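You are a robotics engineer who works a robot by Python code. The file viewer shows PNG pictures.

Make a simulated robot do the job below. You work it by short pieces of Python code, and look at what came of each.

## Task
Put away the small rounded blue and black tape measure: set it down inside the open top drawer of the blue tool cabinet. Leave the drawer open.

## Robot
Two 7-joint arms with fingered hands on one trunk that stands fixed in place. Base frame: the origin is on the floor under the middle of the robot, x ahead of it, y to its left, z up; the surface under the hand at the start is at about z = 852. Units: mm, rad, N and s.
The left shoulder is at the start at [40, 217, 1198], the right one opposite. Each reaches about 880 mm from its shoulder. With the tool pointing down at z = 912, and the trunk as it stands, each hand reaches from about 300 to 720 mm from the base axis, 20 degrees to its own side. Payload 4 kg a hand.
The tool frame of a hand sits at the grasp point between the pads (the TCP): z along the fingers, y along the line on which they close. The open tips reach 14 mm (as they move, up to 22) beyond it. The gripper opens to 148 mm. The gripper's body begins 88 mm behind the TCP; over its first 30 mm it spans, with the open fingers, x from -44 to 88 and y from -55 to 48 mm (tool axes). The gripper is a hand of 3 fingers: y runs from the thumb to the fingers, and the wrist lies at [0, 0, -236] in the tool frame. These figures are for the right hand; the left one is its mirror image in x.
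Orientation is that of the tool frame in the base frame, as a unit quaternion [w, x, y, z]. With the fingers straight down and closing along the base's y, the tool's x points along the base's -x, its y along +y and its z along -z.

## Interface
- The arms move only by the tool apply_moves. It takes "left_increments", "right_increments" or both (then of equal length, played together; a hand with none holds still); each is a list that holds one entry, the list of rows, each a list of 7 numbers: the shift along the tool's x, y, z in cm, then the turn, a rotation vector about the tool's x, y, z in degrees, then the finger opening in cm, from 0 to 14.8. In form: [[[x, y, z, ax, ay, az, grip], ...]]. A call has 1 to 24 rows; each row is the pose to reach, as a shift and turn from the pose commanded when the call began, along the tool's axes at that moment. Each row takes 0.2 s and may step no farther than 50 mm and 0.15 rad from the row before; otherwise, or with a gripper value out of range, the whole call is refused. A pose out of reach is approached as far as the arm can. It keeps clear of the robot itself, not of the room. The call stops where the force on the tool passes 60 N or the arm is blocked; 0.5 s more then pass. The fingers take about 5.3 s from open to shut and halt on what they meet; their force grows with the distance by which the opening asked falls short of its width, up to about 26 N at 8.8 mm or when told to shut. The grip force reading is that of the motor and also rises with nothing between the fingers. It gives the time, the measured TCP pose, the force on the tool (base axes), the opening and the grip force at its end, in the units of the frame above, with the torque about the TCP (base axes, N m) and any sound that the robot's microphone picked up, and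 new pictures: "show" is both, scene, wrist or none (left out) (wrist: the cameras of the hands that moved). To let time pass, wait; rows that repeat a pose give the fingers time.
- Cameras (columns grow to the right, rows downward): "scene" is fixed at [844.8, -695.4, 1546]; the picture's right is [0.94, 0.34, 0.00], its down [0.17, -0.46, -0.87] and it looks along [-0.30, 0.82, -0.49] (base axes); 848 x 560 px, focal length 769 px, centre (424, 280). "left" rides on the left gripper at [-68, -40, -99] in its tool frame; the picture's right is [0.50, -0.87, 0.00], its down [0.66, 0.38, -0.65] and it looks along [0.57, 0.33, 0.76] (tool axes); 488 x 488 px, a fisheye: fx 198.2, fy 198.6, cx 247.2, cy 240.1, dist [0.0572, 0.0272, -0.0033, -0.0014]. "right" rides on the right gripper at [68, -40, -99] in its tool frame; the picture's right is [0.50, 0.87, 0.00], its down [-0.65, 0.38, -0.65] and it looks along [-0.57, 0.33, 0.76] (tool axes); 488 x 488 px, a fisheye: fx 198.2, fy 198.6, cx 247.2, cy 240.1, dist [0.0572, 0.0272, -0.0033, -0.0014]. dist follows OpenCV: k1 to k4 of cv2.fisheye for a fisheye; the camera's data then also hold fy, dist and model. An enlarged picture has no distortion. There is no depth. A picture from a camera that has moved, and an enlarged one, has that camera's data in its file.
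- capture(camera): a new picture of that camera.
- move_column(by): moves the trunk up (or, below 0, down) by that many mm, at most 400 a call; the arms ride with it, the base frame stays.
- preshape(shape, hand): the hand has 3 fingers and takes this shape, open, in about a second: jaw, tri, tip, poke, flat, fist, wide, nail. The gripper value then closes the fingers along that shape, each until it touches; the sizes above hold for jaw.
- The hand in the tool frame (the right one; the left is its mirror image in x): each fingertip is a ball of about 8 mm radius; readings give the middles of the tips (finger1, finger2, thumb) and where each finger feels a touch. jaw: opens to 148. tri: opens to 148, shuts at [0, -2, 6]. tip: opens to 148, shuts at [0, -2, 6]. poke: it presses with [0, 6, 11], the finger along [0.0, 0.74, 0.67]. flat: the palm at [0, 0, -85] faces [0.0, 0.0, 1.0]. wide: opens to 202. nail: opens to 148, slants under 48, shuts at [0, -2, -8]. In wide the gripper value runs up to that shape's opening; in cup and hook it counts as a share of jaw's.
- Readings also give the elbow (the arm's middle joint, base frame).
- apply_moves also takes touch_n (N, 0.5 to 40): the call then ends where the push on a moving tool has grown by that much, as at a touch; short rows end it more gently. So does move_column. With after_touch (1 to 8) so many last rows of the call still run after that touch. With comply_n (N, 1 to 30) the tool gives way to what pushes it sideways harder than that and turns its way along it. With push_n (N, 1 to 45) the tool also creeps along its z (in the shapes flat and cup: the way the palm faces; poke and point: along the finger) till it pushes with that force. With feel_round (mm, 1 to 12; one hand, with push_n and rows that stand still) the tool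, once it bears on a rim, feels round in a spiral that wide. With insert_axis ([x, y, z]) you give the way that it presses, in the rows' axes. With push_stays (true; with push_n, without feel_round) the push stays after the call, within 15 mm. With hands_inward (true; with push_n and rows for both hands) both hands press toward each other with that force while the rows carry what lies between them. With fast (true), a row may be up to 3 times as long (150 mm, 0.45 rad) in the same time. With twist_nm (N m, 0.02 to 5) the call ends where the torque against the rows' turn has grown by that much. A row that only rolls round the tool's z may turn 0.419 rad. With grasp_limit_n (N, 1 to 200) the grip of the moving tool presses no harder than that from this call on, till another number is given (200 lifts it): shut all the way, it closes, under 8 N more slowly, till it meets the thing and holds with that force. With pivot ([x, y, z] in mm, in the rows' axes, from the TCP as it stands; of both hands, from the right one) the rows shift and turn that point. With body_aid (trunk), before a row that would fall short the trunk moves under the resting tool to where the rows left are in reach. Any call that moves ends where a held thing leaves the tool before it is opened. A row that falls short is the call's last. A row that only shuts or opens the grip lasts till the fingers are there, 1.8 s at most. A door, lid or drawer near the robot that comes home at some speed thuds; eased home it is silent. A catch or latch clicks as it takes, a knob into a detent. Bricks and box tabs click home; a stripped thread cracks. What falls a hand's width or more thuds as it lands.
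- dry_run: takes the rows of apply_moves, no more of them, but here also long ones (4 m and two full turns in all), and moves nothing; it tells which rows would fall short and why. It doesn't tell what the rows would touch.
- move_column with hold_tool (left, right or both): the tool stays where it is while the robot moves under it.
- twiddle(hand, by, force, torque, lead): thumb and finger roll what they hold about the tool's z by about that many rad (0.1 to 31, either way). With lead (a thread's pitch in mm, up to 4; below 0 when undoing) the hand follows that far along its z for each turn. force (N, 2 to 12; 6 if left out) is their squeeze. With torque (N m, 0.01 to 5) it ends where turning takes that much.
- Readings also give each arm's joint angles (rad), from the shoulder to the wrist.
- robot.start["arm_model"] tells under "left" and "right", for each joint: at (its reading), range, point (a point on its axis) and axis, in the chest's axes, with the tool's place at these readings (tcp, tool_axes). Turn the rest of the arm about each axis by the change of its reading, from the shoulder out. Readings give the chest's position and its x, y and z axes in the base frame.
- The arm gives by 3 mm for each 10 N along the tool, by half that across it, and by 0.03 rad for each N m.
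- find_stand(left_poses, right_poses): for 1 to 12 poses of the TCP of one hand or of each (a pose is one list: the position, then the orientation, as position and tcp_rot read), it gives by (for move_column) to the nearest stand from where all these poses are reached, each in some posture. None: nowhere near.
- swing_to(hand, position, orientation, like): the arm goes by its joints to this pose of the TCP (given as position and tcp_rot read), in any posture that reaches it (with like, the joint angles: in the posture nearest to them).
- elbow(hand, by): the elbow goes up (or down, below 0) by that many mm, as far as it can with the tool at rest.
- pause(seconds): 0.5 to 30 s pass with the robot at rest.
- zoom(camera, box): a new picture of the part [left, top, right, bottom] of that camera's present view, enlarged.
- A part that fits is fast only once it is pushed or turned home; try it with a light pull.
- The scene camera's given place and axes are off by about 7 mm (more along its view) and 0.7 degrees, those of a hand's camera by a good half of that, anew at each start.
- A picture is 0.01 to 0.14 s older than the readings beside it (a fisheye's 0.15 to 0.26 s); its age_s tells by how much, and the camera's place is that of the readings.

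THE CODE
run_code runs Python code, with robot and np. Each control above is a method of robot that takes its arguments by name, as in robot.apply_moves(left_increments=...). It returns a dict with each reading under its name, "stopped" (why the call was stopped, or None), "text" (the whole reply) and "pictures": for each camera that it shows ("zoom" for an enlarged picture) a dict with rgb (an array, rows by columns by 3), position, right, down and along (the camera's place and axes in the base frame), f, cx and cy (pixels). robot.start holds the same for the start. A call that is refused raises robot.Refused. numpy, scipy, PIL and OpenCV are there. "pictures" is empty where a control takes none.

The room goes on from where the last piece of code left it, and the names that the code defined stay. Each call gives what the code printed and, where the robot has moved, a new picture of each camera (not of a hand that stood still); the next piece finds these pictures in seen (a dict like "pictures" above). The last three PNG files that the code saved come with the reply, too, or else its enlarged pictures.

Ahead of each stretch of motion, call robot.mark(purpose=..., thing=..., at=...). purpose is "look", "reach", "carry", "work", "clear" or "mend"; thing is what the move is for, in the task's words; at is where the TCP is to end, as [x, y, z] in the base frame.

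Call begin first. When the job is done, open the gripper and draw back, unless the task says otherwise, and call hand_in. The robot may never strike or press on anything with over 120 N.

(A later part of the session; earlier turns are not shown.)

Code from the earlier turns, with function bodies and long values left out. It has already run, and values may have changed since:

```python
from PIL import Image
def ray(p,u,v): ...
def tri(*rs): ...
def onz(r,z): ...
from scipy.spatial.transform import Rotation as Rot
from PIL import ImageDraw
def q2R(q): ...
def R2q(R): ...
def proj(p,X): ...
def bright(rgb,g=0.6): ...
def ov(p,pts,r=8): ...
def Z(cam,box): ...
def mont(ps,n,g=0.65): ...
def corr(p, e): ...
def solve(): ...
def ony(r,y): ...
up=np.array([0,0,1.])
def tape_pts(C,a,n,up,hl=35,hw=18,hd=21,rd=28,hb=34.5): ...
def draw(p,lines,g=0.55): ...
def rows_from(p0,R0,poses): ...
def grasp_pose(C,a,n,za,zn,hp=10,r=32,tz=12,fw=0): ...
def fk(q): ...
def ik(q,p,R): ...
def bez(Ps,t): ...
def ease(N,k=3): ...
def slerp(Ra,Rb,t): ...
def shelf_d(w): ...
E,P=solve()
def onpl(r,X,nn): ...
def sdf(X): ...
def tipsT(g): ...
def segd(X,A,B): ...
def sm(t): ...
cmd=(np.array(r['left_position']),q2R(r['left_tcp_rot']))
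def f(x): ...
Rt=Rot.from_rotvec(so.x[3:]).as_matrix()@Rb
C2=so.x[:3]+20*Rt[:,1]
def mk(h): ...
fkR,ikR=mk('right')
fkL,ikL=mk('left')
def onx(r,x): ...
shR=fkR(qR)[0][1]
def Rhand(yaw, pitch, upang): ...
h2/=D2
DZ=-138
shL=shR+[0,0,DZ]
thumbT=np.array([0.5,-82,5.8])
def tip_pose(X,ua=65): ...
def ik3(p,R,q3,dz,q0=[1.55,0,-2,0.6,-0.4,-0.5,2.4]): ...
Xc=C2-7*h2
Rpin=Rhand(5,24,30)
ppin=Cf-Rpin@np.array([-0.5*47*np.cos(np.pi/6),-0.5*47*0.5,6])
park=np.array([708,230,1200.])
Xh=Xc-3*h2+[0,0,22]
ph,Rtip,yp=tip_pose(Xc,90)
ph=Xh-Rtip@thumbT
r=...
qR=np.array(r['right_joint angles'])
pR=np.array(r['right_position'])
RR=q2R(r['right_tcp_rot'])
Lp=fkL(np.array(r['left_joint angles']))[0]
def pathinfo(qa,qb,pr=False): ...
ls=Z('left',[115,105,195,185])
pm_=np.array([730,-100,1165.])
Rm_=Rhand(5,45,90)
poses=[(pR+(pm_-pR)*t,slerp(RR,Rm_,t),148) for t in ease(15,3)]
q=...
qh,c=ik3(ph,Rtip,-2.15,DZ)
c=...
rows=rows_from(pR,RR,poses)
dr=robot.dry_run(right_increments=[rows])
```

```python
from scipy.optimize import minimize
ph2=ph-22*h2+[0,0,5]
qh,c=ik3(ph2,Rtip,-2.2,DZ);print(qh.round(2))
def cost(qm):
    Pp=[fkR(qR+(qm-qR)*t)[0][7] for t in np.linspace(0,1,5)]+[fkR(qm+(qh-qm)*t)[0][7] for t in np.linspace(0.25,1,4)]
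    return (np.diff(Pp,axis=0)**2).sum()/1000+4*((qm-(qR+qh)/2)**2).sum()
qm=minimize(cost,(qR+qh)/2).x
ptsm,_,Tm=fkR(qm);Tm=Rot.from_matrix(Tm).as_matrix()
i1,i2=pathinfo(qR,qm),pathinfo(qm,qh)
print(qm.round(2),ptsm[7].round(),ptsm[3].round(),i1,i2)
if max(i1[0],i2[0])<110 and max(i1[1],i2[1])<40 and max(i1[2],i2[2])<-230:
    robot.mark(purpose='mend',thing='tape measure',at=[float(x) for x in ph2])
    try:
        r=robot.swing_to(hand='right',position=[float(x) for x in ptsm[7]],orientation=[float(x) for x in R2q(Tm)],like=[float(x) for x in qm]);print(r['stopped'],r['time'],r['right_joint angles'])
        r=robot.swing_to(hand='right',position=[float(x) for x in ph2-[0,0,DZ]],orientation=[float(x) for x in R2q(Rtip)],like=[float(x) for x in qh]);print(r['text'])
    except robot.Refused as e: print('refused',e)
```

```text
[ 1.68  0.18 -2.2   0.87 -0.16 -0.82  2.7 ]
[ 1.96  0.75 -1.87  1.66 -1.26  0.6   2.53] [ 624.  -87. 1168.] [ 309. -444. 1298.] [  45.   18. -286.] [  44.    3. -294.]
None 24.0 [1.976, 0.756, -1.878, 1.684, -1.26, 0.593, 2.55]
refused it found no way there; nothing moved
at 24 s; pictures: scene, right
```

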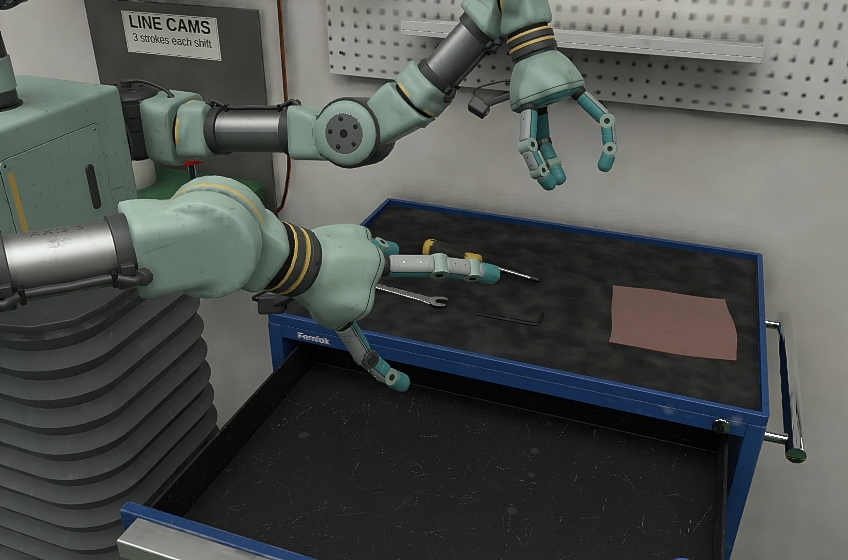

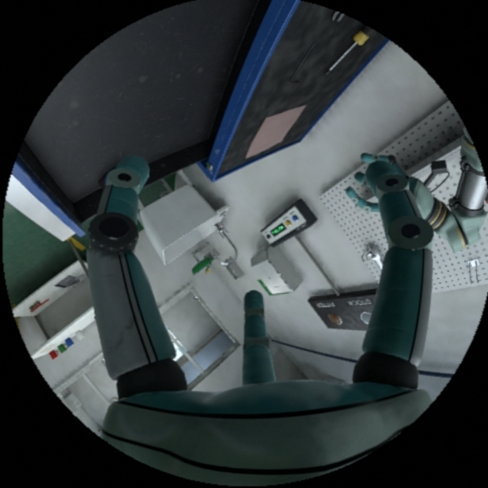

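```python
qR=np.array(r['right_joint angles']);pR=np.array(r['right_position']);RR=q2R(r['right_tcp_rot'])
print(pR,fkR(qR)[0][7].round(1),r['right_elbow'],r['chest position'])
qh,c=ik3(ph,Rtip,-2.15,DZ)
poses=[]
e0=pR-fkR(qR)[0][7]
for t in ease(14,3):
    pts,_,Tq=fkR(qR+(qh-qR)*t);poses.append((pts[7]+e0*(1-t),Rot.from_matrix(Tq).as_matrix(),148))
rows=rows_from(pR,RR,poses)
print(robot.dry_run(right_increments=[rows])['text'])
q=qR.copy()
for p,R,g in poses:
    q=ikR(q,p,R);print(p.round(),q.round(2))
pt=Xc-Rtip@thumbT
U=np.array([0,0,-DZ])
print(robot.dry_run(right_increments=[rows+rows_from(pR,RR,[(pt+U,Rtip,148),(pt+U-40*h2,Rtip,148),(ppin+U+[-10,0,40],Rpin,120),(ppin+U,Rpin,120)])])['text'])
```

```text
[ 624.9  -85.8 1167.4] [ 619.2  -85.2 1170.7] [306.0, -447.7, 1301.2] [6.3, -0.3, 1196.0]
every row is in reach
right fingertips at the last pose, as now bent (base frame): [[883.0, -43.0, 1210.0], [900.0, -184.0, 1210.0], [914.0, -111.0, 1089.0]]
[ 633.  -83. 1167.] [ 1.94  0.74 -1.86  1.64 -1.24  0.58  2.53]
[ 651.  -78. 1166.] [ 1.91  0.71 -1.85  1.59 -1.23  0.54  2.55]
[ 681.  -71. 1164.] [ 1.86  0.66 -1.83  1.5  -1.22  0.46  2.6 ]
[ 714.  -67. 1162.] [ 1.81  0.61 -1.82  1.41 -1.21  0.38  2.66]
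[ 746.  -65. 1159.] [ 1.78  0.56 -1.83  1.32 -1.21  0.27  2.74]
[ 776.  -65. 1157.] [ 1.76  0.5  -1.87  1.22 -1.21  0.15  2.85]
[ 805.  -68. 1155.] [ 1.78  0.42 -2.    1.13 -1.15 -0.02  3.  ]
[ 830.  -73. 1153.] [ 1.8   0.34 -2.17  1.04 -0.96 -0.2   3.06]
[ 851.  -80. 1153.] [ 1.79  0.26 -2.26  0.95 -0.75 -0.32  3.03]
[ 869.  -88. 1155.] [ 1.75  0.2  -2.31  0.86 -0.57 -0.43  2.97]
[ 882.  -96. 1158.] [ 1.71  0.15 -2.33  0.77 -0.42 -0.52  2.92]
[ 890. -104. 1162.] [ 1.67  0.11 -2.32  0.69 -0.3  -0.6   2.87]
[ 893. -109. 1165.] [ 1.64  0.09 -2.31  0.64 -0.25 -0.66  2.84]
[ 894. -111. 1167.] [ 1.63  0.08 -2.3   0.62 -0.23 -0.68  2.83]
every row is in reach
right fingertips at the last pose, as now bent (base frame): [[917.0, -118.0, 1110.0], [874.0, -193.0, 998.0], [862.0, -52.0, 997.0]]
at 24 s; pictures: scene
```

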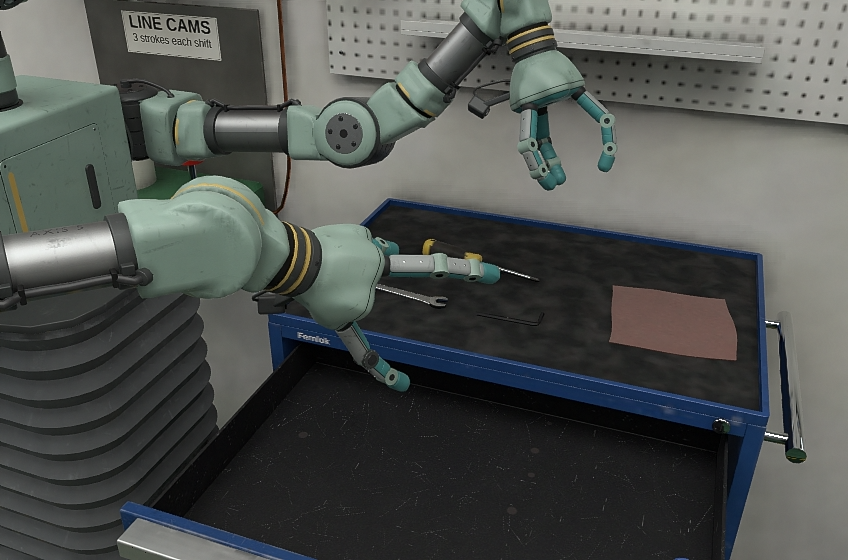

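```python
def brief(r,h='right'):
    print('stopped',r['stopped'],'t',r['time'],r.get('heard'),'chest',r['chest position'])
    for k in r:
        if k.startswith(h+'_'): print('  ',k,r[k])
robot.mark(purpose='mend',thing='tape measure',at=[float(x) for x in ph])
r=robot.apply_moves(right_increments=[rows]);brief(r)
cr=(poses[-1][0],poses[-1][1])
if r['stopped'] is None and r['right_elbow'][2]+DZ>1020 and np.linalg.norm(r['right_position']-cr[0])<6 and abs(r['chest position'][2]-1196)<5:
    r=robot.move_column(by=DZ);brief(r);print(r['left_position'],r['left_elbow'])
    cr=(cr[0]+[0,0,DZ],cr[1])
```

```text
stopped None t 28.1 None chest [7.6, -0.5, 1195.9]
   right_position [892.9, -112.7, 1168.8]
   right_tcp_rot [0.511, 0.425, 0.48, 0.572]
   right_ft_force [0.2, 0.6, -1.0]
   right_wrist_torque [-0.03, 0.02, 0.04]
   right_finger_gap 148.1
   right_finger_force 0.1
   right_shape jaw
   right_fingertips [[71.3, 41.3, 5.7], [-71.4, 41.6, 6.0], [0.5, -82.0, 5.8]]
   right_joint angles [1.564, 0.169, -1.902, 0.716, -0.353, -0.661, 2.515]
   right_elbow [404.4, -246.9, 1185.6]
stopped None t 30.5 None chest [5.5, -0.4, 1061.1]
   right_position [892.3, -112.3, 1032.4]
   right_tcp_rot [0.511, 0.425, 0.48, 0.572]
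   right_ft_force [0.5, 0.2, 0.2]
   right_wrist_torque [0.02, 0.01, 0.01]
   right_finger_gap 148.1
   right_finger_force 0.0
   right_shape jaw
   right_fingertips [[71.3, 41.3, 5.7], [-71.4, 41.6, 6.0], [0.5, -82.0, 5.8]]
   right_joint angles [1.557, 0.169, -1.885, 0.71, -0.367, -0.654, 2.508]
   right_elbow [404.3, -249.6, 1048.3]
[708.3, 233.8, 1065.5] [404.4, 234.0, 1087.4]
at 31 s; pictures: scene, right, left
```

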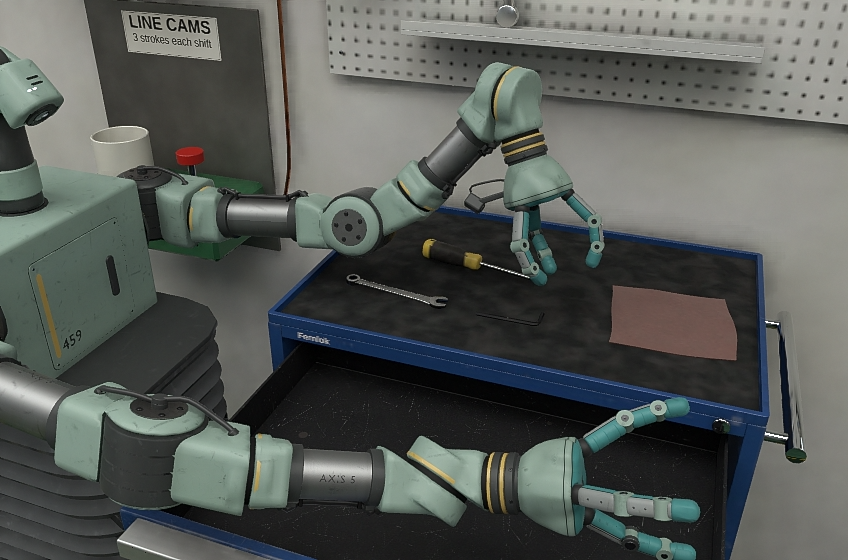

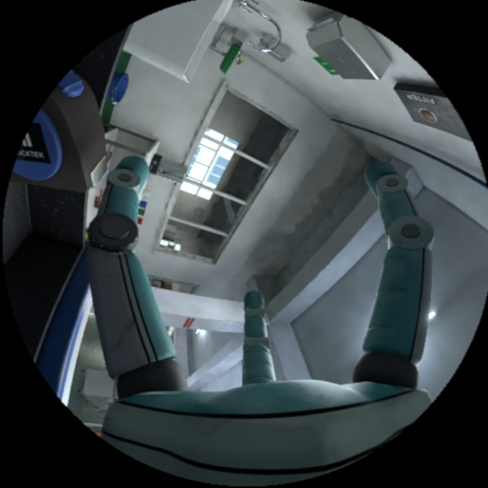

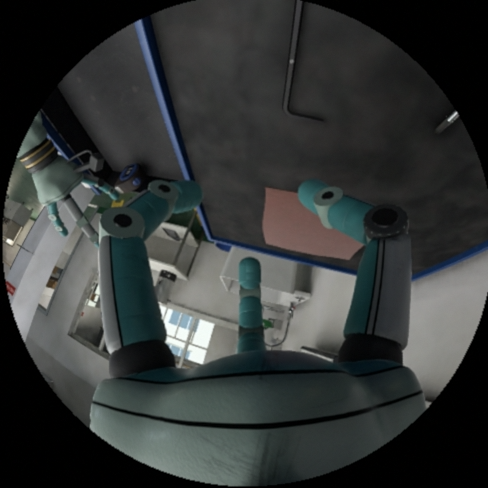

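```python
rH=r
def rtips(r,h='right'):
    R=q2R(r[h+'_tcp_rot']);return [np.array(r[h+'_position'])+R@np.array(t) for t in r[h+'_fingertips']]
print(rtips(r)[2])
ls2=Z('left',[90,145,165,220]);c2=corr(ls2,E['l'])
mod=tape_pts(C2,Rt[:,0],Rt[:,1],Rt[:,2],34,16,20,26,33)
im=draw(c2,mod);d=ImageDraw.Draw(im)
for X in [rtips(r)[2],Xc]:
    u,v=proj(c2,X);rr=8*c2['f']/((X-c2['position'])@c2['along']);d.ellipse([u-rr,v-rr,u+rr,v+rr],outline='magenta')
im2=Image.new('RGB',(976,488));im2.paste(im,(0,0));im2.paste(draw(corr(ls,E['l']),mod),(488,0));im2.save('t1.png')
print(robot.dry_run(right_increments=[rows_from(*cr,[(pt+k*h2-[0,0,3],Rtip,148) for k in (0,2,4,6,8,10)])])['text'])
```

```text
[ 912.40064443 -109.8007515   952.72812384]
every row is in reach
right fingertips at the last pose, as now bent (base frame): [[896.0, -42.0, 1048.0], [913.0, -183.0, 1048.0], [927.0, -110.0, 927.0]]
at 31 s; pictures: scene, t1.png
```

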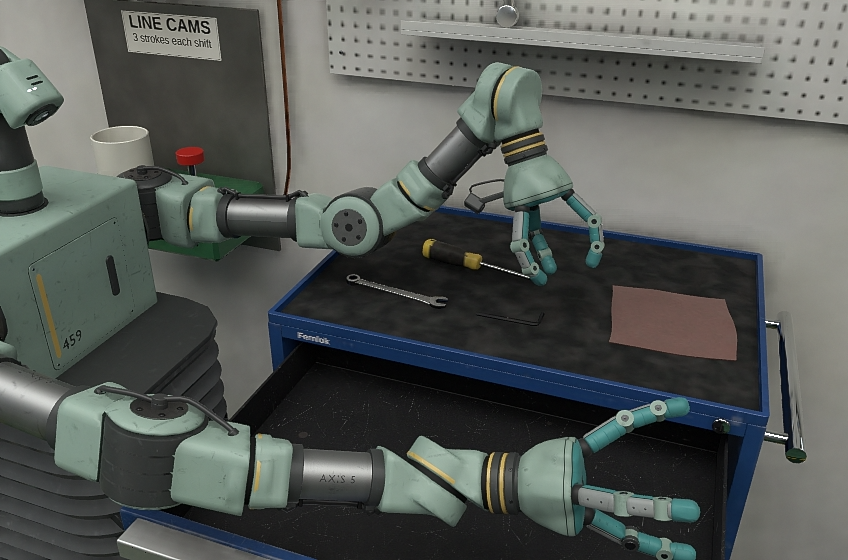

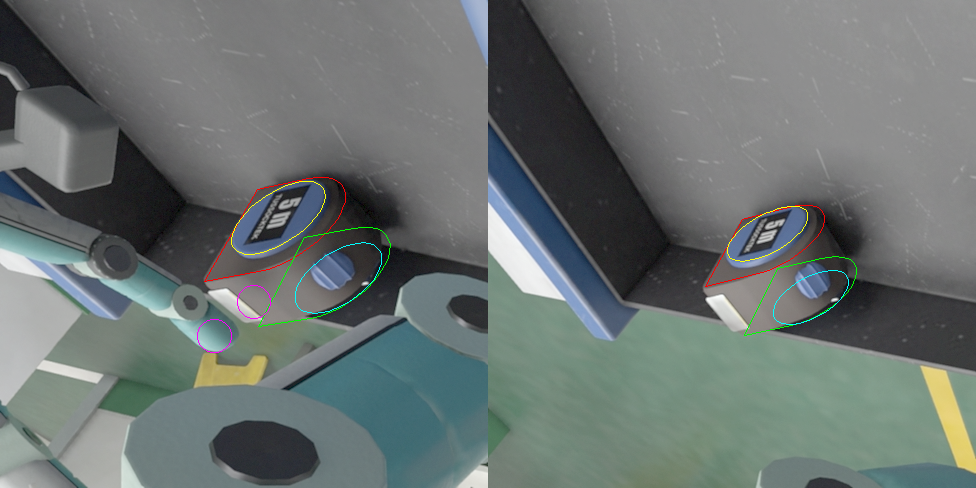

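```python
n2=Rt[:,1]*[1,1,0];n2/=np.linalg.norm(n2)
err=np.array(r['right_position'])-cr[0];print('err',err)
Xa=Xc+5*h2
off=rtips(r)[2]-cr[0]
def atthumb(X):return X-off
X0=rtips(r)[2]
poses=[(atthumb(np.r_[(X0+(Xa-X0)*t)[:2],z]),cr[1],148) for t,z in [(0.4,948),(0.8,942),(1,936),(1,932),(1,929),(1,927),(1,925),(1,923),(1,921),(1,919)]]
robot.mark(purpose='mend',thing='tape measure',at=[float(x) for x in atthumb(Xa)])
r=robot.apply_moves(right_increments=[rows_from(*cr,poses)],touch_n=2.5);brief(r);print(rtips(r)[2]);print(r['text'][-250:])
cr=(np.array(r['right_position']),q2R(r['right_tcp_rot'])) if r['stopped'] else poses[-1][:2]
ls3=Z('left',[90,145,165,220]);bright(ls3['rgb']).save('t1.png')
```

```text
err [-1.35570596 -1.28915049  3.7369952 ]
stopped stopped in row 7 (right hand): the force on the tool changed by as much as was asked; the commanded pose now lies on the row's line, as far along as the tool got t 32.6 None chest [5.4, -0.3, 1061.1]
   right_position [904.5, -110.2, 1009.4]
   right_tcp_rot [0.511, 0.425, 0.48, 0.572]
   right_ft_force [0.1, 0.4, 1.2]
   right_wrist_torque [0.0, -0.07, -0.02]
   right_finger_gap 148.2
   right_finger_force 0.1
   right_shape jaw
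   right_fingertips [[71.3, 41.3, 5.7], [-71.4, 41.6, 6.0], [-0.3, -81.3, 6.5]]
   right_touch [None, None, [-5.4, -87.8, 4.5]]
   right_joint angles [1.496, 0.075, -1.887, 0.485, -0.557, -0.564, 2.665]
   right_elbow [403.9, -217.4, 1024.5]
[ 925.2538757  -108.42636747  930.54468394]
3, 1061.1]
chest axes: [[1.0, 0.0, -0.0057], [0.0, 1.0, -0.0003], [0.0057, 0.0003, 1.0]]
stopped in row 7 (right hand): the force on the tool changed by as much as was asked; the commanded pose now lies on the row's line, as far along as the tool got
at 33 s; pictures: scene, right, t1.png
```

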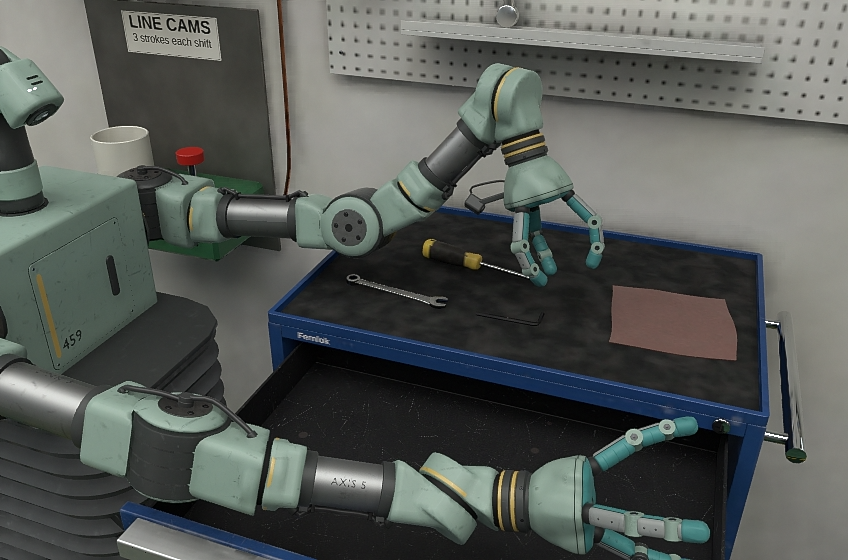

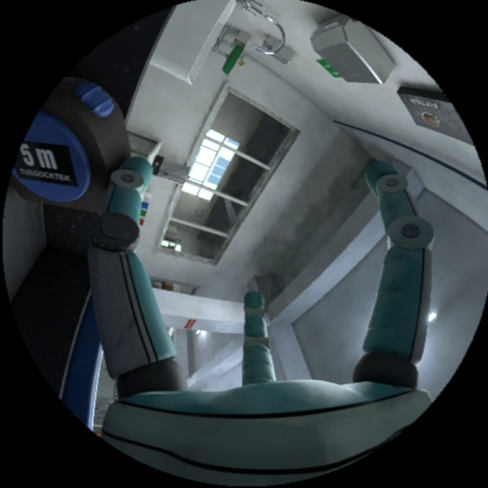

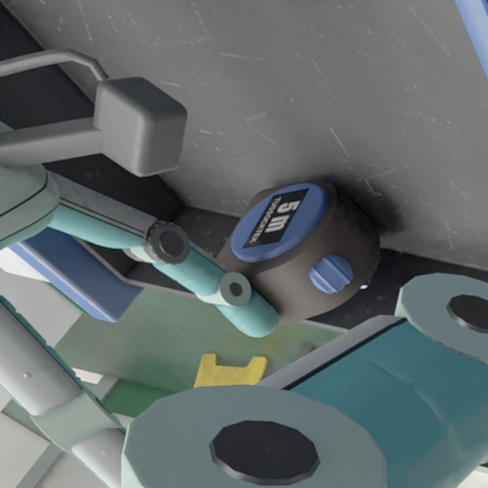

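```python
def rel(R,ds,g): return [[float(x) for x in R.T@np.array(d)/10]+[0,0,0,g/10] for d in ds]
piv=-14.5*n2-78.5*up
ds=[]
for ph_,rad in [(-9.5,78.3),(-7,77.7),(-3,77.5),(2,77.5),(7,77.5),(12,77.5),(17,77.3),(22,77),(26,77),(29,78)]:
    f_=np.radians(ph_);ds.append(piv+rad*(-np.sin(f_)*n2+np.cos(f_)*up))
ds+=[ds[-1]-6*n2+8*up,ds[-1]-10*n2+20*up,ds[-1]-11*n2+28*up]
rows=rel(cr[1],ds,148)
dr=robot.dry_run(right_increments=[rows]);print(dr['text'])
assert 'every row is in reach' in dr['text']
robot.mark(purpose='mend',thing='tape measure',at=[float(x) for x in cr[0]+ds[-1]])
r=robot.apply_moves(right_increments=[rows]);brief(r)
cr=(cr[0]+ds[-1],cr[1])
ls4=Z('left',[80,130,165,215]);bright(ls4['rgb']).save('t1.png')
```

```text
every row is in reach
right fingertips at the last pose, as now bent (base frame): [[831.0, -56.0, 1068.0], [848.0, -197.0, 1069.0], [862.0, -124.0, 949.0]]
stopped None t 36.5 None chest [5.2, 0.5, 1060.1]
   right_position [841.3, -124.5, 1027.5]
   right_tcp_rot [0.511, 0.426, 0.48, 0.572]
   right_ft_force [0.1, -0.4, -0.3]
   right_wrist_torque [-0.01, 0.02, 0.0]
   right_finger_gap 148.2
   right_finger_force 0.1
   right_shape jaw
   right_fingertips [[71.3, 41.3, 5.7], [-71.4, 41.6, 6.0], [0.0, -82.3, 5.9]]
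   right_joint angles [1.555, 0.372, -1.81, 1.159, -0.204, -0.906, 2.349]
   right_elbow [390.2, -320.4, 1050.3]
at 36 s; pictures: scene, right, t1.png
```

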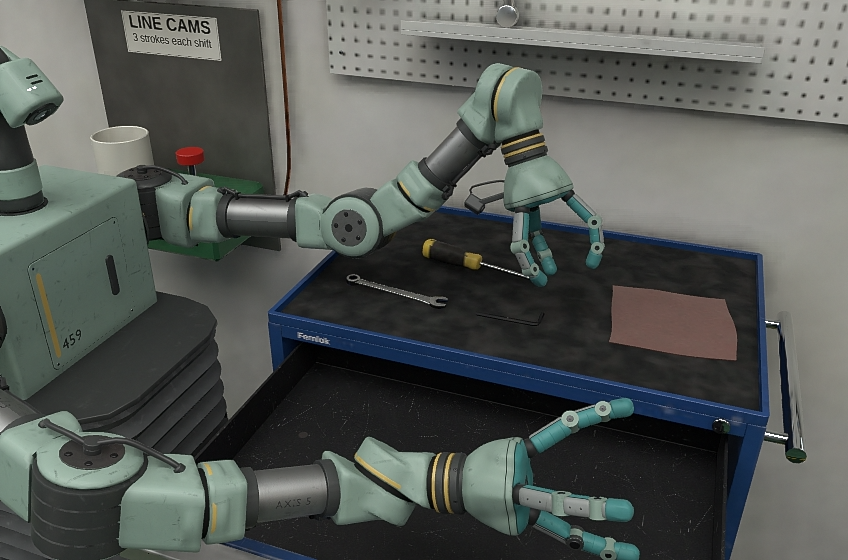

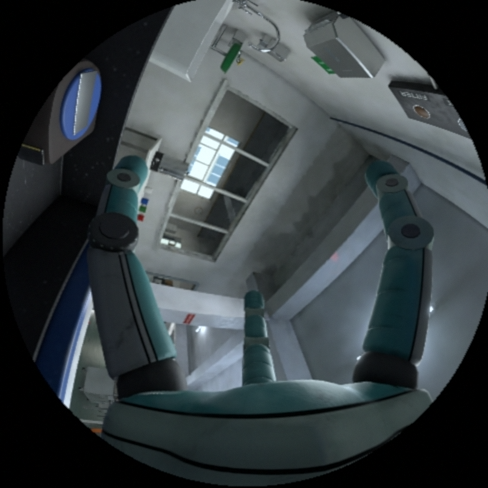

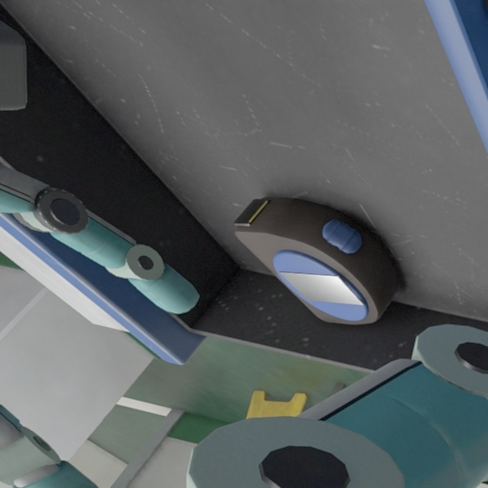

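```python
rF=r
rs4=Z('right',[20,55,110,170]);c4=corr(ls4,E['l']);cr4=corr(rs4,E['r'])
for z in [888,891,894]:
    print(z,[onz(ray(c4,*uv),z) for uv in [(319,285),(280,273),(336,276),(365,305),(306,302)]])
print('hook',[onz(ray(c4,*uv),z) for uv,z in [((235,224),882),((254,199),860)]])
Cf=onz(ray(c4,319,285),889);Cf[2]=871
e1=onz(ray(c4,336,276),893)-onz(ray(c4,280,273),893);u3=e1/np.linalg.norm(e1);a3=np.cross(up,u3);print(Cf,u3,a3,np.linalg.norm((Cf-shR)[:2]))
mod=tape_pts(Cf,a3,up,u3,34,15,19,26,32)
im2=Image.new('RGB',(976,488));im2.paste(draw(c4,mod),(0,0));im2.paste(draw(cr4,mod),(488,0));im2.save('t1.png')
mont([ls4,rs4],'t2.png',0.55)
```

```text
888 [array([ 905. , -110.2,  888. ]), array([ 901.7, -134.5,  888. ]), array([893.1, -90.6, 888. ]), array([914.8, -85.2, 888. ]), array([ 925.2, -133.7,  888. ])]
891 [array([ 901. , -105.6,  891. ]), array([ 897.7, -129.5,  891. ]), array([889.3, -86.2, 891. ]), array([910.6, -80.9, 891. ]), array([ 920.9, -128.8,  891. ])]
894 [array([ 897. , -100.9,  894. ]), array([ 893.7, -124.6,  894. ]), array([885.4, -81.8, 894. ]), array([906.5, -76.5, 894. ]), array([ 916.6, -123.8,  894. ])]
hook [array([ 874. , -146.3,  882. ]), array([ 875. , -149.1,  860. ])]
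[ 903.7 -108.6  871. ] [-0.18995075  0.98179362  0.        ] [-0.98179362 -0.18995075  0.        ] 869.6109791642801
at 36 s; pictures: t1.png, t2.png
```

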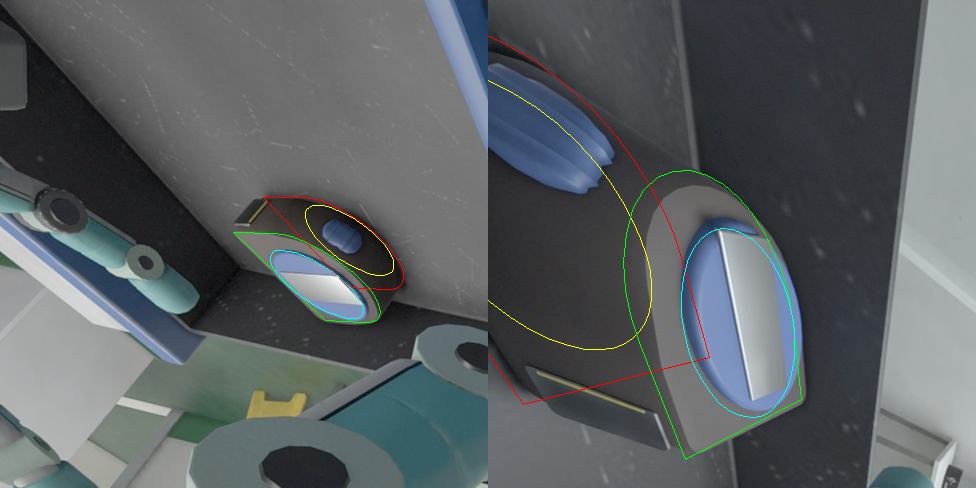

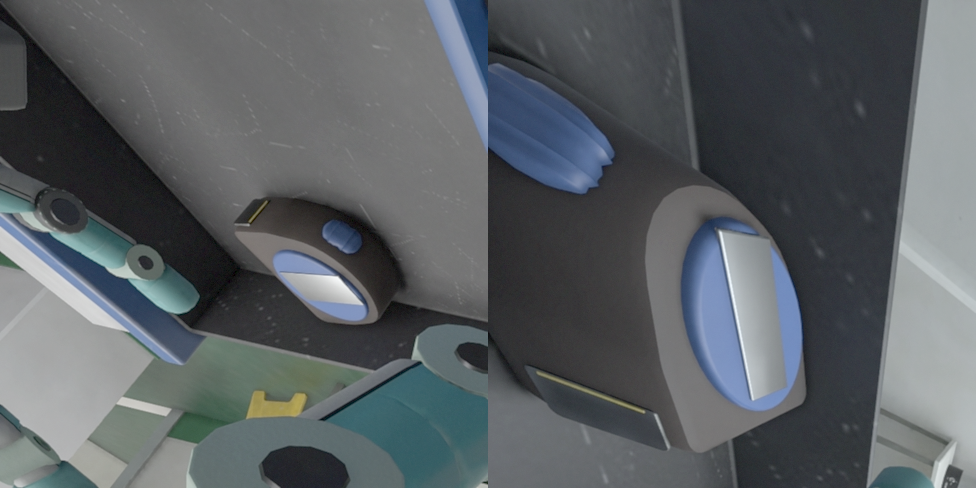

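```python
shN=shR+[0,0,r['chest position'][2]-1196]
def pinchT(r_): return np.array([-0.5*r_*np.cos(np.pi/6),-0.25*r_,6])
Rpin=Rhand(10,14,30)
Xp=Cf+3*a3;Xp[2]=873
ppin=Xp-Rpin@pinchT(45);print(ppin,np.linalg.norm(ppin-236*Rpin[:,2]-shN),ppin-236*Rpin[:,2])
cr=(np.array(r['right_position']),q2R(r['right_tcp_rot']))
ppre=ppin+12*a3+[0,0,40]
poses=[(bez([cr[0],ppre+[-5,0,45],ppre],t),slerp(cr[1],Rpin,t),148-(148-112)*t) for t in ease(12,3)]
q=np.array(r['right_joint angles'])
def tipsR(g):
    r_=g/2+8;return [np.array([.866*r_,.5*r_,6]),np.array([-.866*r_,.5*r_,6]),np.array([0,-r_,6])]
eb=[]
for p,R,g in poses+[(ppin+8*a3,Rpin,100)]:
    q=ikR(q,p+[-5,0,0],R,DZ+2);pts,ax,_=fkR(q,DZ+2);az=abs(ax[3][2]);eb.append(pts[3][2]-45*az-50*np.sqrt(1-az**2))
    print(q.round(2),pts[3].round(),round(eb[-1]),'wrist',pts[5].round(),[(p+R@t).round() for t in tipsR(g)[1:]])
rows=rows_from(*cr,poses)
dr=robot.dry_run(right_increments=[rows+rows_from(*cr,[(ppin,Rpin,100)])]);print(dr['text'])
if 'every row is in reach' in dr['text'] and min(eb[:-1])>955:
    robot.mark(purpose='mend',thing='tape measure',at=[float(x) for x in ppin])
    r=robot.apply_moves(right_increments=[rows]);brief(r);cr=poses[-1][:2]
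    ls5=Z('left',[80,130,165,215]);bright(ls5['rgb']).save('t1.png')
```

```text
[ 900.38183818 -109.23558358  896.28318521] 646.6553963324363 [ 674.87091625 -148.99924356  953.37675258]
[ 1.55  0.36 -1.8   1.14 -0.19 -0.89  2.36] [ 393. -318. 1046.] 990 wrist [ 607. -150.  986.] [array([ 851., -195., 1065.]), array([ 863., -120.,  946.])]
[ 1.54  0.35 -1.79  1.11 -0.16 -0.87  2.38] [ 394. -312. 1044.] 989 wrist [ 611. -146.  986.] [array([ 857., -195., 1054.]), array([ 865., -114.,  941.])]
[ 1.53  0.32 -1.76  1.07 -0.12 -0.83  2.41] [ 396. -304. 1040.] 986 wrist [ 617. -142.  987.] [array([ 866., -194., 1037.]), array([ 868., -104.,  934.])]
[ 1.52  0.3  -1.74  1.02 -0.07 -0.78  2.44] [ 398. -296. 1037.] 984 wrist [ 623. -138.  988.] [array([ 874., -192., 1019.]), array([870., -95., 928.])]
[ 1.51  0.28 -1.72  0.97 -0.01 -0.73  2.46] [ 399. -288. 1035.] 982 wrist [ 629. -136.  990.] [array([ 881., -190., 1000.]), array([873., -86., 923.])]
[ 1.5   0.26 -1.7   0.93  0.05 -0.68  2.48] [ 400. -282. 1033.] 981 wrist [ 635. -135.  991.] [array([ 887., -187.,  982.]), array([874., -79., 918.])]
[ 1.5   0.24 -1.68  0.88  0.12 -0.63  2.49] [ 401. -276. 1031.] 980 wrist [ 640. -136.  993.] [array([ 891., -183.,  964.]), array([876., -72., 914.])]
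[ 1.5   0.23 -1.67  0.83  0.2  -0.57  2.5 ] [ 402. -270. 1031.] 979 wrist [ 645. -138.  993.] [array([ 894., -179.,  947.]), array([877., -66., 911.])]
[ 1.5   0.22 -1.67  0.79  0.29 -0.51  2.49] [ 403. -266. 1031.] 979 wrist [ 650. -142.  994.] [array([ 896., -175.,  930.]), array([877., -62., 908.])]
[ 1.5   0.21 -1.68  0.75  0.38 -0.45  2.48] [ 403. -262. 1031.] 979 wrist [ 655. -146.  994.] [array([ 897., -170.,  916.]), array([877., -59., 906.])]
[ 1.5   0.2  -1.7   0.72  0.45 -0.41  2.47] [ 403. -260. 1032.] 979 wrist [ 657. -150.  994.] [array([ 896., -168.,  907.]), array([877., -58., 904.])]
[ 1.5   0.2  -1.7   0.71  0.49 -0.4   2.46] [ 404. -259. 1032.] 979 wrist [ 658. -151.  993.] [array([ 896., -166.,  904.]), array([877., -57., 904.])]
[ 1.42  0.14 -1.66  0.58  0.35 -0.3   2.49] [ 402. -239. 1004.] 950 wrist [ 662. -150.  953.] [array([ 900., -160.,  867.]), array([883., -61., 867.])]
every row is in reach
right fingertips at the last pose, as now bent (base frame): [[926.0, -106.0, 974.0], [909.0, -181.0, 855.0], [884.0, -41.0, 855.0]]
stopped None t 40.2 None chest [5.3, 0.6, 1060.4]
   right_position [888.3, -111.9, 936.5]
   right_tcp_rot [0.107, 0.738, 0.27, 0.609]
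   right_ft_force [-0.2, -0.3, 0.5]
   right_wrist_torque [-0.01, 0.02, 0.0]
   right_finger_gap 109.7
   right_finger_force 0.1
   right_shape jaw
   right_fingertips [[54.9, 32.5, 6.0], [-54.2, 30.8, 5.6], [0.2, -64.2, 6.1]]
   right_joint angles [1.503, 0.206, -1.702, 0.721, 0.452, -0.396, 2.496]
   right_elbow [400.9, -261.2, 1034.5]
at 40 s; pictures: scene, right, t1.png
```

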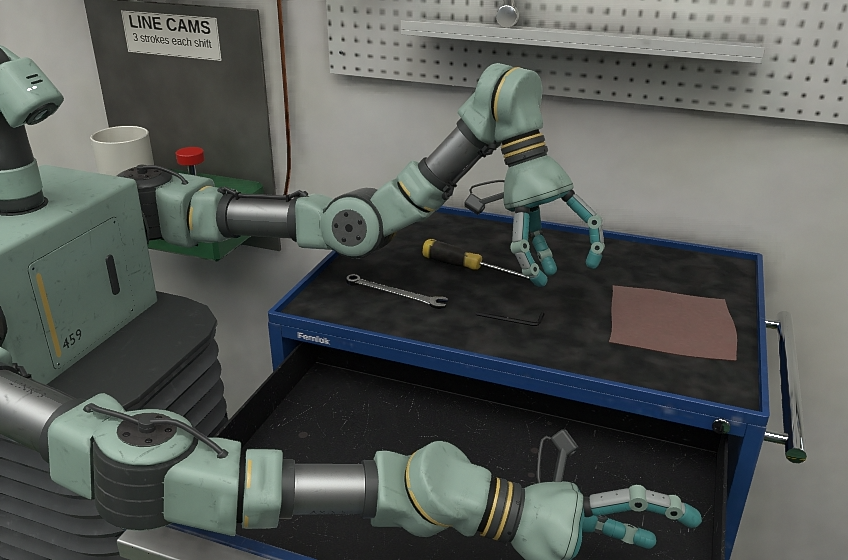

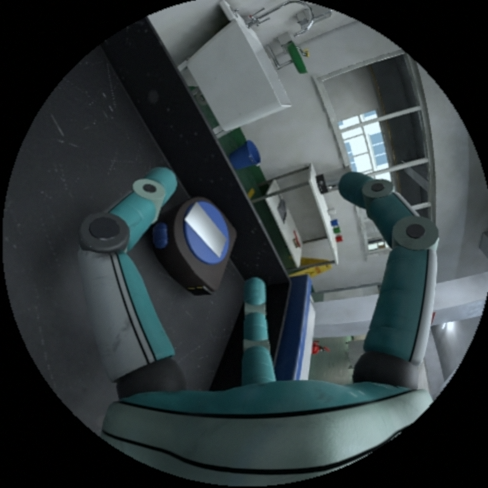

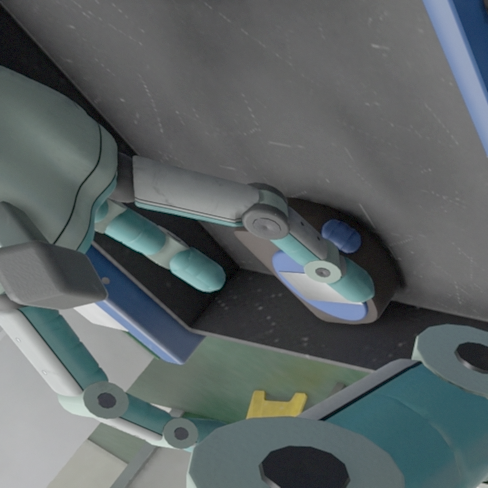

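```python
rs5=Z('right',[140,185,260,305]);c5=corr(rs5,E['r'])
im2=Image.new('RGB',(976,488));im2.paste(bright(rs5['rgb'],.55),(0,0));im2.paste(draw(c5,mod),(488,0));im2.save('t1.png')
for ul,ur in [((280,273),(752,400)),((336,276),(718,230)),((365,305),(770,237)),((306,302),(787,388))]:
    X,e=tri(ray(c4,*ul),ray(cr4,ur[0]-488,ur[1]));print(X,e,proj(c5,X).round())
print(rtips(r))
```

```text
[ 894.7 -125.7  893.5] [0.2, 0.2] [321. 277.]
[887.3 -83.7 893.2] [0.6, 0.6] [182. 131.]
[909.7 -79.7 892.6] [0.7, 0.7] [229.  60.]
[ 916.  -123.2  893.8] [0.5, 0.5] [354. 210.]
[array([ 908.92481653, -108.85362276,  997.09370041]), array([ 895.83133215, -165.21319466,  904.584137  ]), array([876.93862647, -57.38320168, 903.97727114])]
at 40 s; pictures: t1.png
```

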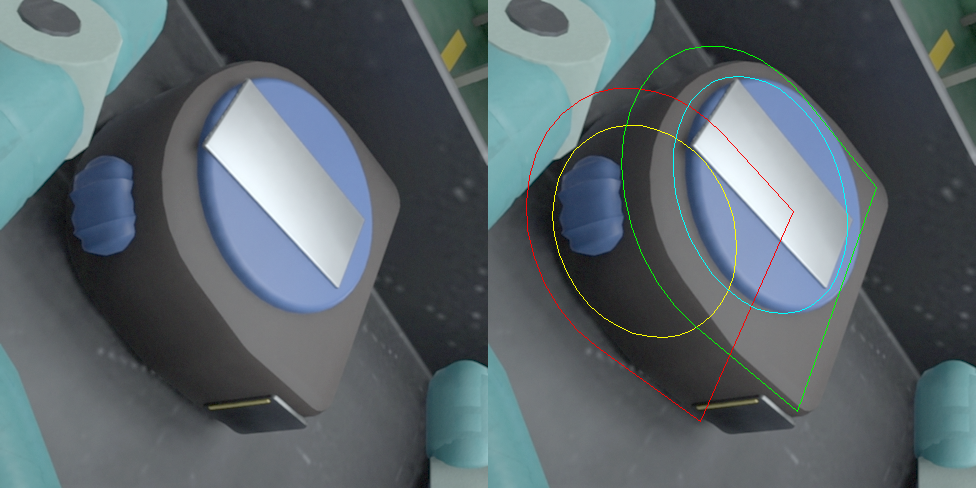

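```python
for ul,ur,u5 in [((280,273),(752,400),(338,288)),((336,276),(718,230),(205,146)),((365,305),(770,237),(250,80)),((306,302),(787,388),(364,221))]:
    print(tri(ray(c4,*ul),ray(cr4,ur[0]-488,ur[1]),ray(c5,*u5)))
ppin2=ppin+[0,0,1]
poses=[(bez([cr[0],ppin2+[-2,0,18],ppin2],t),Rpin,110-(110-94)*t) for t in ease(8,2)]
robot.mark(purpose='mend',thing='tape measure',at=[float(x) for x in ppin2])
r=robot.apply_moves(right_increments=[rows_from(*cr,poses)],touch_n=6);brief(r);cr=poses[-1][:2]
T3=np.array([a3,u3,up]);print([(T3@(t-Cf)).round(1) for t in rtips(r)])
rs6=Z('right',[130,130,340,340])
if r['stopped'] is None and np.linalg.norm(r['right_position']-ppin2)<3.5:
    r=robot.apply_moves(right_increments=[[[0,0,0,0,0,0,5.5]]*3],grasp_limit_n=15);brief(r)
    print([(T3@(t-Cf)).round(1) for t in rtips(r)])
rs7=Z('right',[130,130,340,340]);mont([rs6,rs7],'t1.png',.55)
ls5=Z('left',[80,130,165,215]);bright(ls5['rgb']).save('t2.png')
```

```text
(array([ 896.8, -128.5,  892.7]), [1.0, 1.9, 2.6])
(array([889.5, -86.1, 892.3]), [1.3, 2.1, 2.6])
(array([912. , -82.4, 891.6]), [1.5, 2.6, 3.1])
(array([ 917.3, -125.3,  893.3]), [0.4, 1.8, 2.1])
stopped None t 42.7 None chest [5.4, 0.9, 1060.4]
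   right_position [901.4, -110.2, 896.0]
   right_tcp_rot [0.106, 0.738, 0.27, 0.608]
   right_ft_force [-0.4, 0.1, -0.3]
   right_wrist_torque [0.02, -0.02, -0.02]
   right_finger_gap 93.3
   right_finger_force 0.1
   right_shape jaw
   right_fingertips [[47.1, 26.1, 6.4], [-46.7, 26.7, 6.7], [-0.3, -54.1, 6.0]]
   right_joint angles [1.435, 0.038, -1.782, 0.332, 0.496, -0.136, 2.374]
   right_elbow [400.5, -201.0, 1006.6]
[array([-16.4,  -0.4,  75.8]), array([  3.1, -47.6,  -2.9]), array([ 2.6, 45.6, -2.9])]
stopped None t 44.5 None chest [7.0, 0.6, 1063.8]
   right_position [901.7, -110.0, 895.5]
   right_tcp_rot [0.107, 0.739, 0.269, 0.608]
   right_ft_force [0.0, -0.3, 0.1]
   right_mean force [-0.18, 0.18, -0.02]
   right_wrist_torque [-0.01, 0.03, 0.0]
   right_finger_gap 61.9
   right_finger_force 14.2
   right_shape jaw
   right_fingertips [[15.3, 9.6, 1.0], [-35.9, 25.6, 6.0], [-0.4, -42.1, 6.0]]
   right_touch [None, [-33.3, 22.3, 6.1], [-2.3, -37.1, 5.9]]
   right_joint angles [1.435, 0.038, -1.78, 0.333, 0.496, -0.136, 2.375]
   right_elbow [400.5, -201.0, 1006.6]
[array([-3. , -1.7, 41.8]), array([  1.4, -41.1,   5.3]), array([ 0.9, 35.3,  2.3])]
at 44 s; pictures: scene, right, t1.png, t2.png
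```

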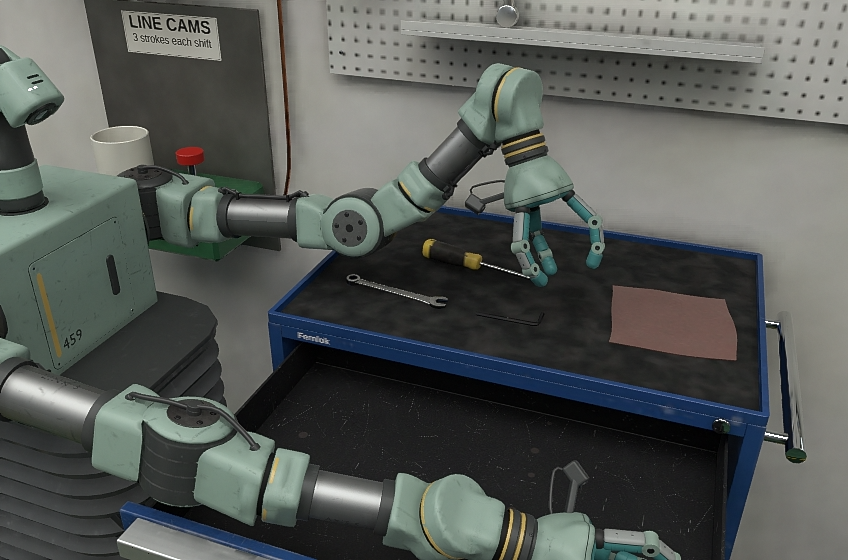

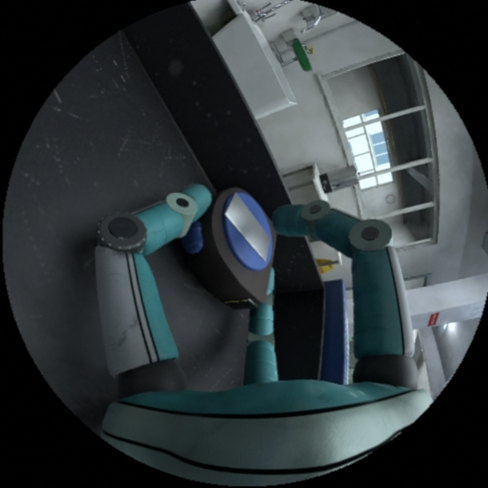

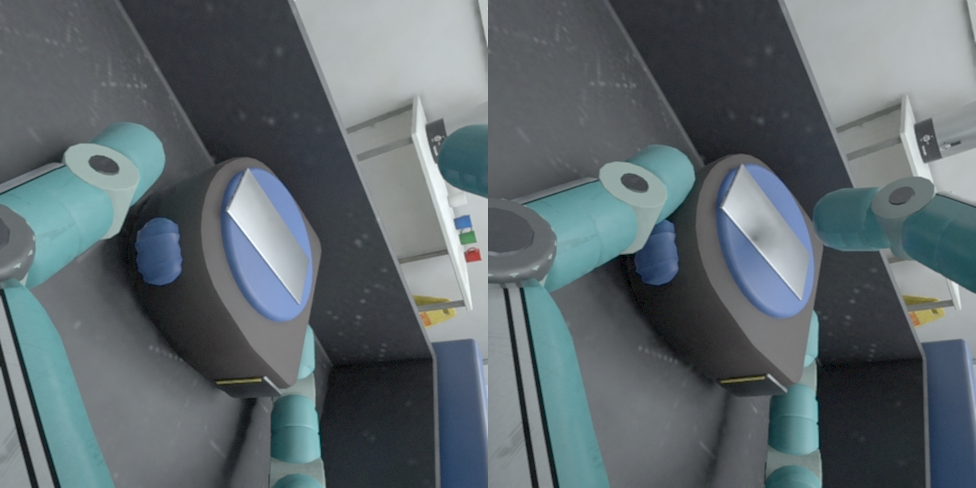

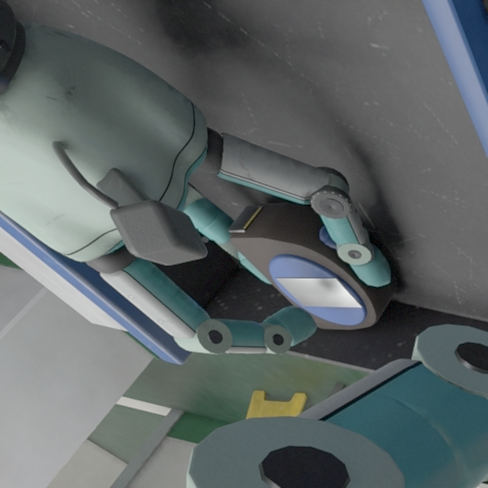

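```python
dst=cr[0]+[-62,75,0]
poses=[(bez([cr[0],cr[0]+[-8,5,42],dst+[4,-5,42],dst+[0,0,7]],t),Rpin,55) for t in ease(9,2)]
q=np.array(r['right_joint angles']);eb=[]
for p,R,g in poses+[(dst,Rpin,55)]:
    q=ikR(q,p+[-5,0,0],R,DZ+2);pts,ax,_=fkR(q,DZ+2);az=abs(ax[3][2]);eb.append(pts[3][2]-45*az-50*np.sqrt(1-az**2))
print(np.round(eb),q.round(2))
rows=rows_from(*cr,poses)
dr=robot.dry_run(right_increments=[rows+rows_from(*cr,[(dst-[0,0,8],Rpin,55)])]);print(dr['text'])
if 'every row is in reach' in dr['text'] and min(eb)>947:
    robot.mark(purpose='carry',thing='tape measure',at=[float(x) for x in dst])
    r=robot.apply_moves(right_increments=[rows]);brief(r);cr=poses[-1][:2]
    rs8=Z('right',[130,130,340,340])
    if r['stopped'] is None and r['right_elbow'][2]>997:
        r=robot.apply_moves(right_increments=[rel(Rpin,[[0,0,-k] for k in (3,5.5,7.5,9,10.5,12,13.5,15)],55)],touch_n=2);brief(r)
        cr=(np.array(r['right_position']),q2R(r['right_tcp_rot']))
    rs9=Z('right',[130,130,340,340]);mont([rs8,rs9],'t1.png',.55)
    u,v=proj(seen['left'] if 'left' in seen else robot.capture(camera='left')['pictures']['left'],Cf+[-62,75,0])
    ls6=Z('left',[int(u-45),int(v-45),int(u+45),int(v+45)]);bright(ls6['rgb']).save('t2.png')
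```

```text
[955. 963. 968. 970. 968. 963. 955. 947. 944. 939.] [ 1.38  0.19 -1.56  1.    0.3  -0.75  2.69]
every row is in reach
right fingertips at the last pose, as now bent (base frame): [[844.0, -35.0, 906.0], [847.0, -75.0, 870.0], [833.0, 0.0, 867.0]]
at 44 s; pictures: scene
```

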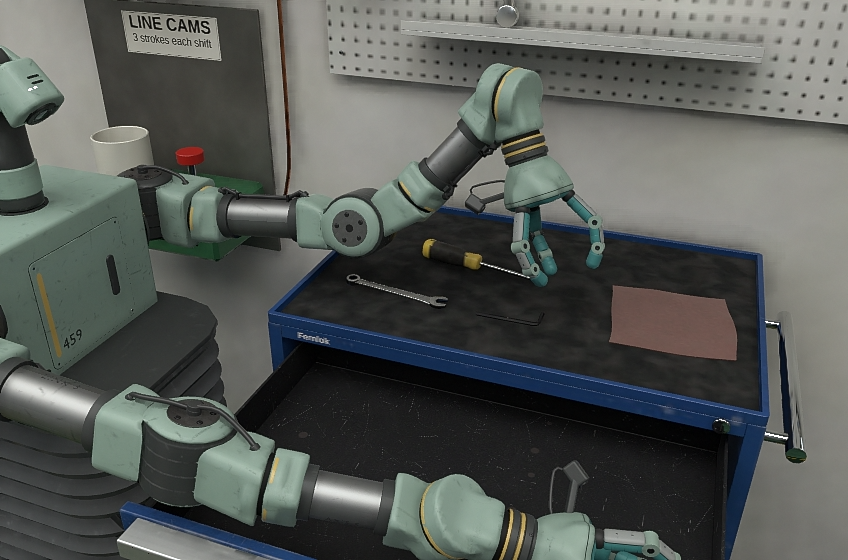

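```python
def plan(dx,dy,yaw):
    dst=cr[0]+[dx,dy,0];R2=Rot.from_euler('z',yaw,degrees=True).as_matrix()@Rpin
    poses=[(bez([cr[0],cr[0]+[-5,3,42],dst+[3,-3,42],dst+[0,0,7]],t),slerp(Rpin,R2,t),55) for t in ease(8,2)]
    q=np.array(r['right_joint angles']);eb=[]
    for p,R,g in poses+[(dst,R2,55)]:
        q=ikR(q,p+[-5,0,0],R,DZ+2);pts,ax,_=fkR(q,DZ+2);az=abs(ax[3][2]);eb.append(pts[3][2]-45*az-50*np.sqrt(1-az**2))
    print(dx,dy,yaw,np.round(eb),q.round(2),pts[3].round())
    return min(eb),dst,R2,poses
best=max([plan(*c) for c in [(-35,50,4),(-30,60,4),(-30,40,3),(-35,20,0)]],key=lambda x:x[0])
m,dst,R2,poses=best
rows=rows_from(*cr,poses)
dr=robot.dry_run(right_increments=[rows+rows_from(*cr,[(dst-[0,0,8],R2,55)])]);print(dr['text'])
if 'every row is in reach' in dr['text'] and m>947:
    robot.mark(purpose='carry',thing='tape measure',at=[float(x) for x in dst])
    r=robot.apply_moves(right_increments=[rows]);brief(r);cr=poses[-1][:2]
    rs8=Z('right',[130,130,340,340])
    if r['stopped'] is None and r['right_elbow'][2]>998:
        r=robot.apply_moves(right_increments=[rel(R2,[[0,0,-k] for k in (3,5.5,7.5,9,10.5,12,13.5,15)],55)],touch_n=2);brief(r)
        cr=(np.array(r['right_position']),q2R(r['right_tcp_rot']))
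    rs9=Z('right',[130,130,340,340]);mont([rs8,rs9],'t1.png',.55)
    u,v=proj(robot.capture(camera='left')['pictures']['left'],dst-[0,0,25])
    ls6=Z('left',[int(u-45),int(v-45),int(u+45),int(v+45)]);bright(ls6['rgb']).save('t2.png')
```

```text
-35 50 4 [956. 965. 972. 974. 972. 965. 957. 953. 947.] [ 1.41  0.18 -1.6   0.81  0.3  -0.46  2.55] [ 400. -253. 1000.]
-30 60 4 [955. 965. 972. 974. 972. 966. 958. 954. 948.] [ 1.41  0.14 -1.62  0.74  0.31 -0.42  2.54] [ 402. -237. 1001.]
-30 40 3 [955. 965. 972. 974. 972. 966. 957. 953. 948.] [ 1.41  0.18 -1.61  0.78  0.3  -0.44  2.55] [ 400. -252. 1001.]
-35 20 0 [955. 965. 971. 973. 970. 964. 955. 951. 945.] [ 1.4   0.23 -1.59  0.87  0.29 -0.54  2.6 ] [ 398. -270.  998.]
every row is in reach
right fingertips at the last pose, as now bent (base frame): [[876.0, -50.0, 906.0], [882.0, -90.0, 870.0], [863.0, -15.0, 867.0]]
stopped None t 47.4 None chest [7.7, 1.5, 1063.2]
   right_position [871.0, -51.4, 904.8]
   right_tcp_rot [0.083, 0.731, 0.295, 0.61]
   right_ft_force [-0.3, 0.3, -2.9]
   right_wrist_torque [0.02, 0.0, 0.02]
   right_finger_gap 62.8
   right_finger_force 15.5
   right_shape jaw
   right_fingertips [[15.3, 9.6, 1.0], [-39.2, 23.9, 5.7], [-0.4, -42.1, 6.0]]
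   right_touch [None, [-37.1, 19.0, 5.9], [-1.6, -38.4, 5.4]]
   right_joint angles [1.426, 0.15, -1.616, 0.759, 0.332, -0.431, 2.527]
   right_elbow [399.2, -242.3, 1008.7]
stopped stopped in row 7 (right hand): the force on the tool changed by as much as was asked; the commanded pose now lies on the row's line, as far along as the tool got t 49.3 None chest [7.6, 1.6, 1063.2]
   right_position [869.6, -51.5, 895.1]
   right_tcp_rot [0.085, 0.731, 0.294, 0.61]
   right_ft_force [-0.7, 0.3, -2.1]
   right_wrist_torque [0.03, 0.0, 0.01]
   right_finger_gap 62.8
   right_finger_force 15.5
   right_shape jaw
   right_fingertips [[15.3, 9.6, 1.0], [-39.2, 23.9, 5.7], [-0.4, -42.1, 6.0]]
   right_touch [None, [-37.5, 19.9, 6.5], [-2.9, -37.9, 6.5]]
   right_joint angles [1.405, 0.147, -1.595, 0.747, 0.3, -0.422, 2.527]
   right_elbow [401.1, -241.4, 1003.5]
at 49 s; pictures: scene, right, t1.png, t2.png
```

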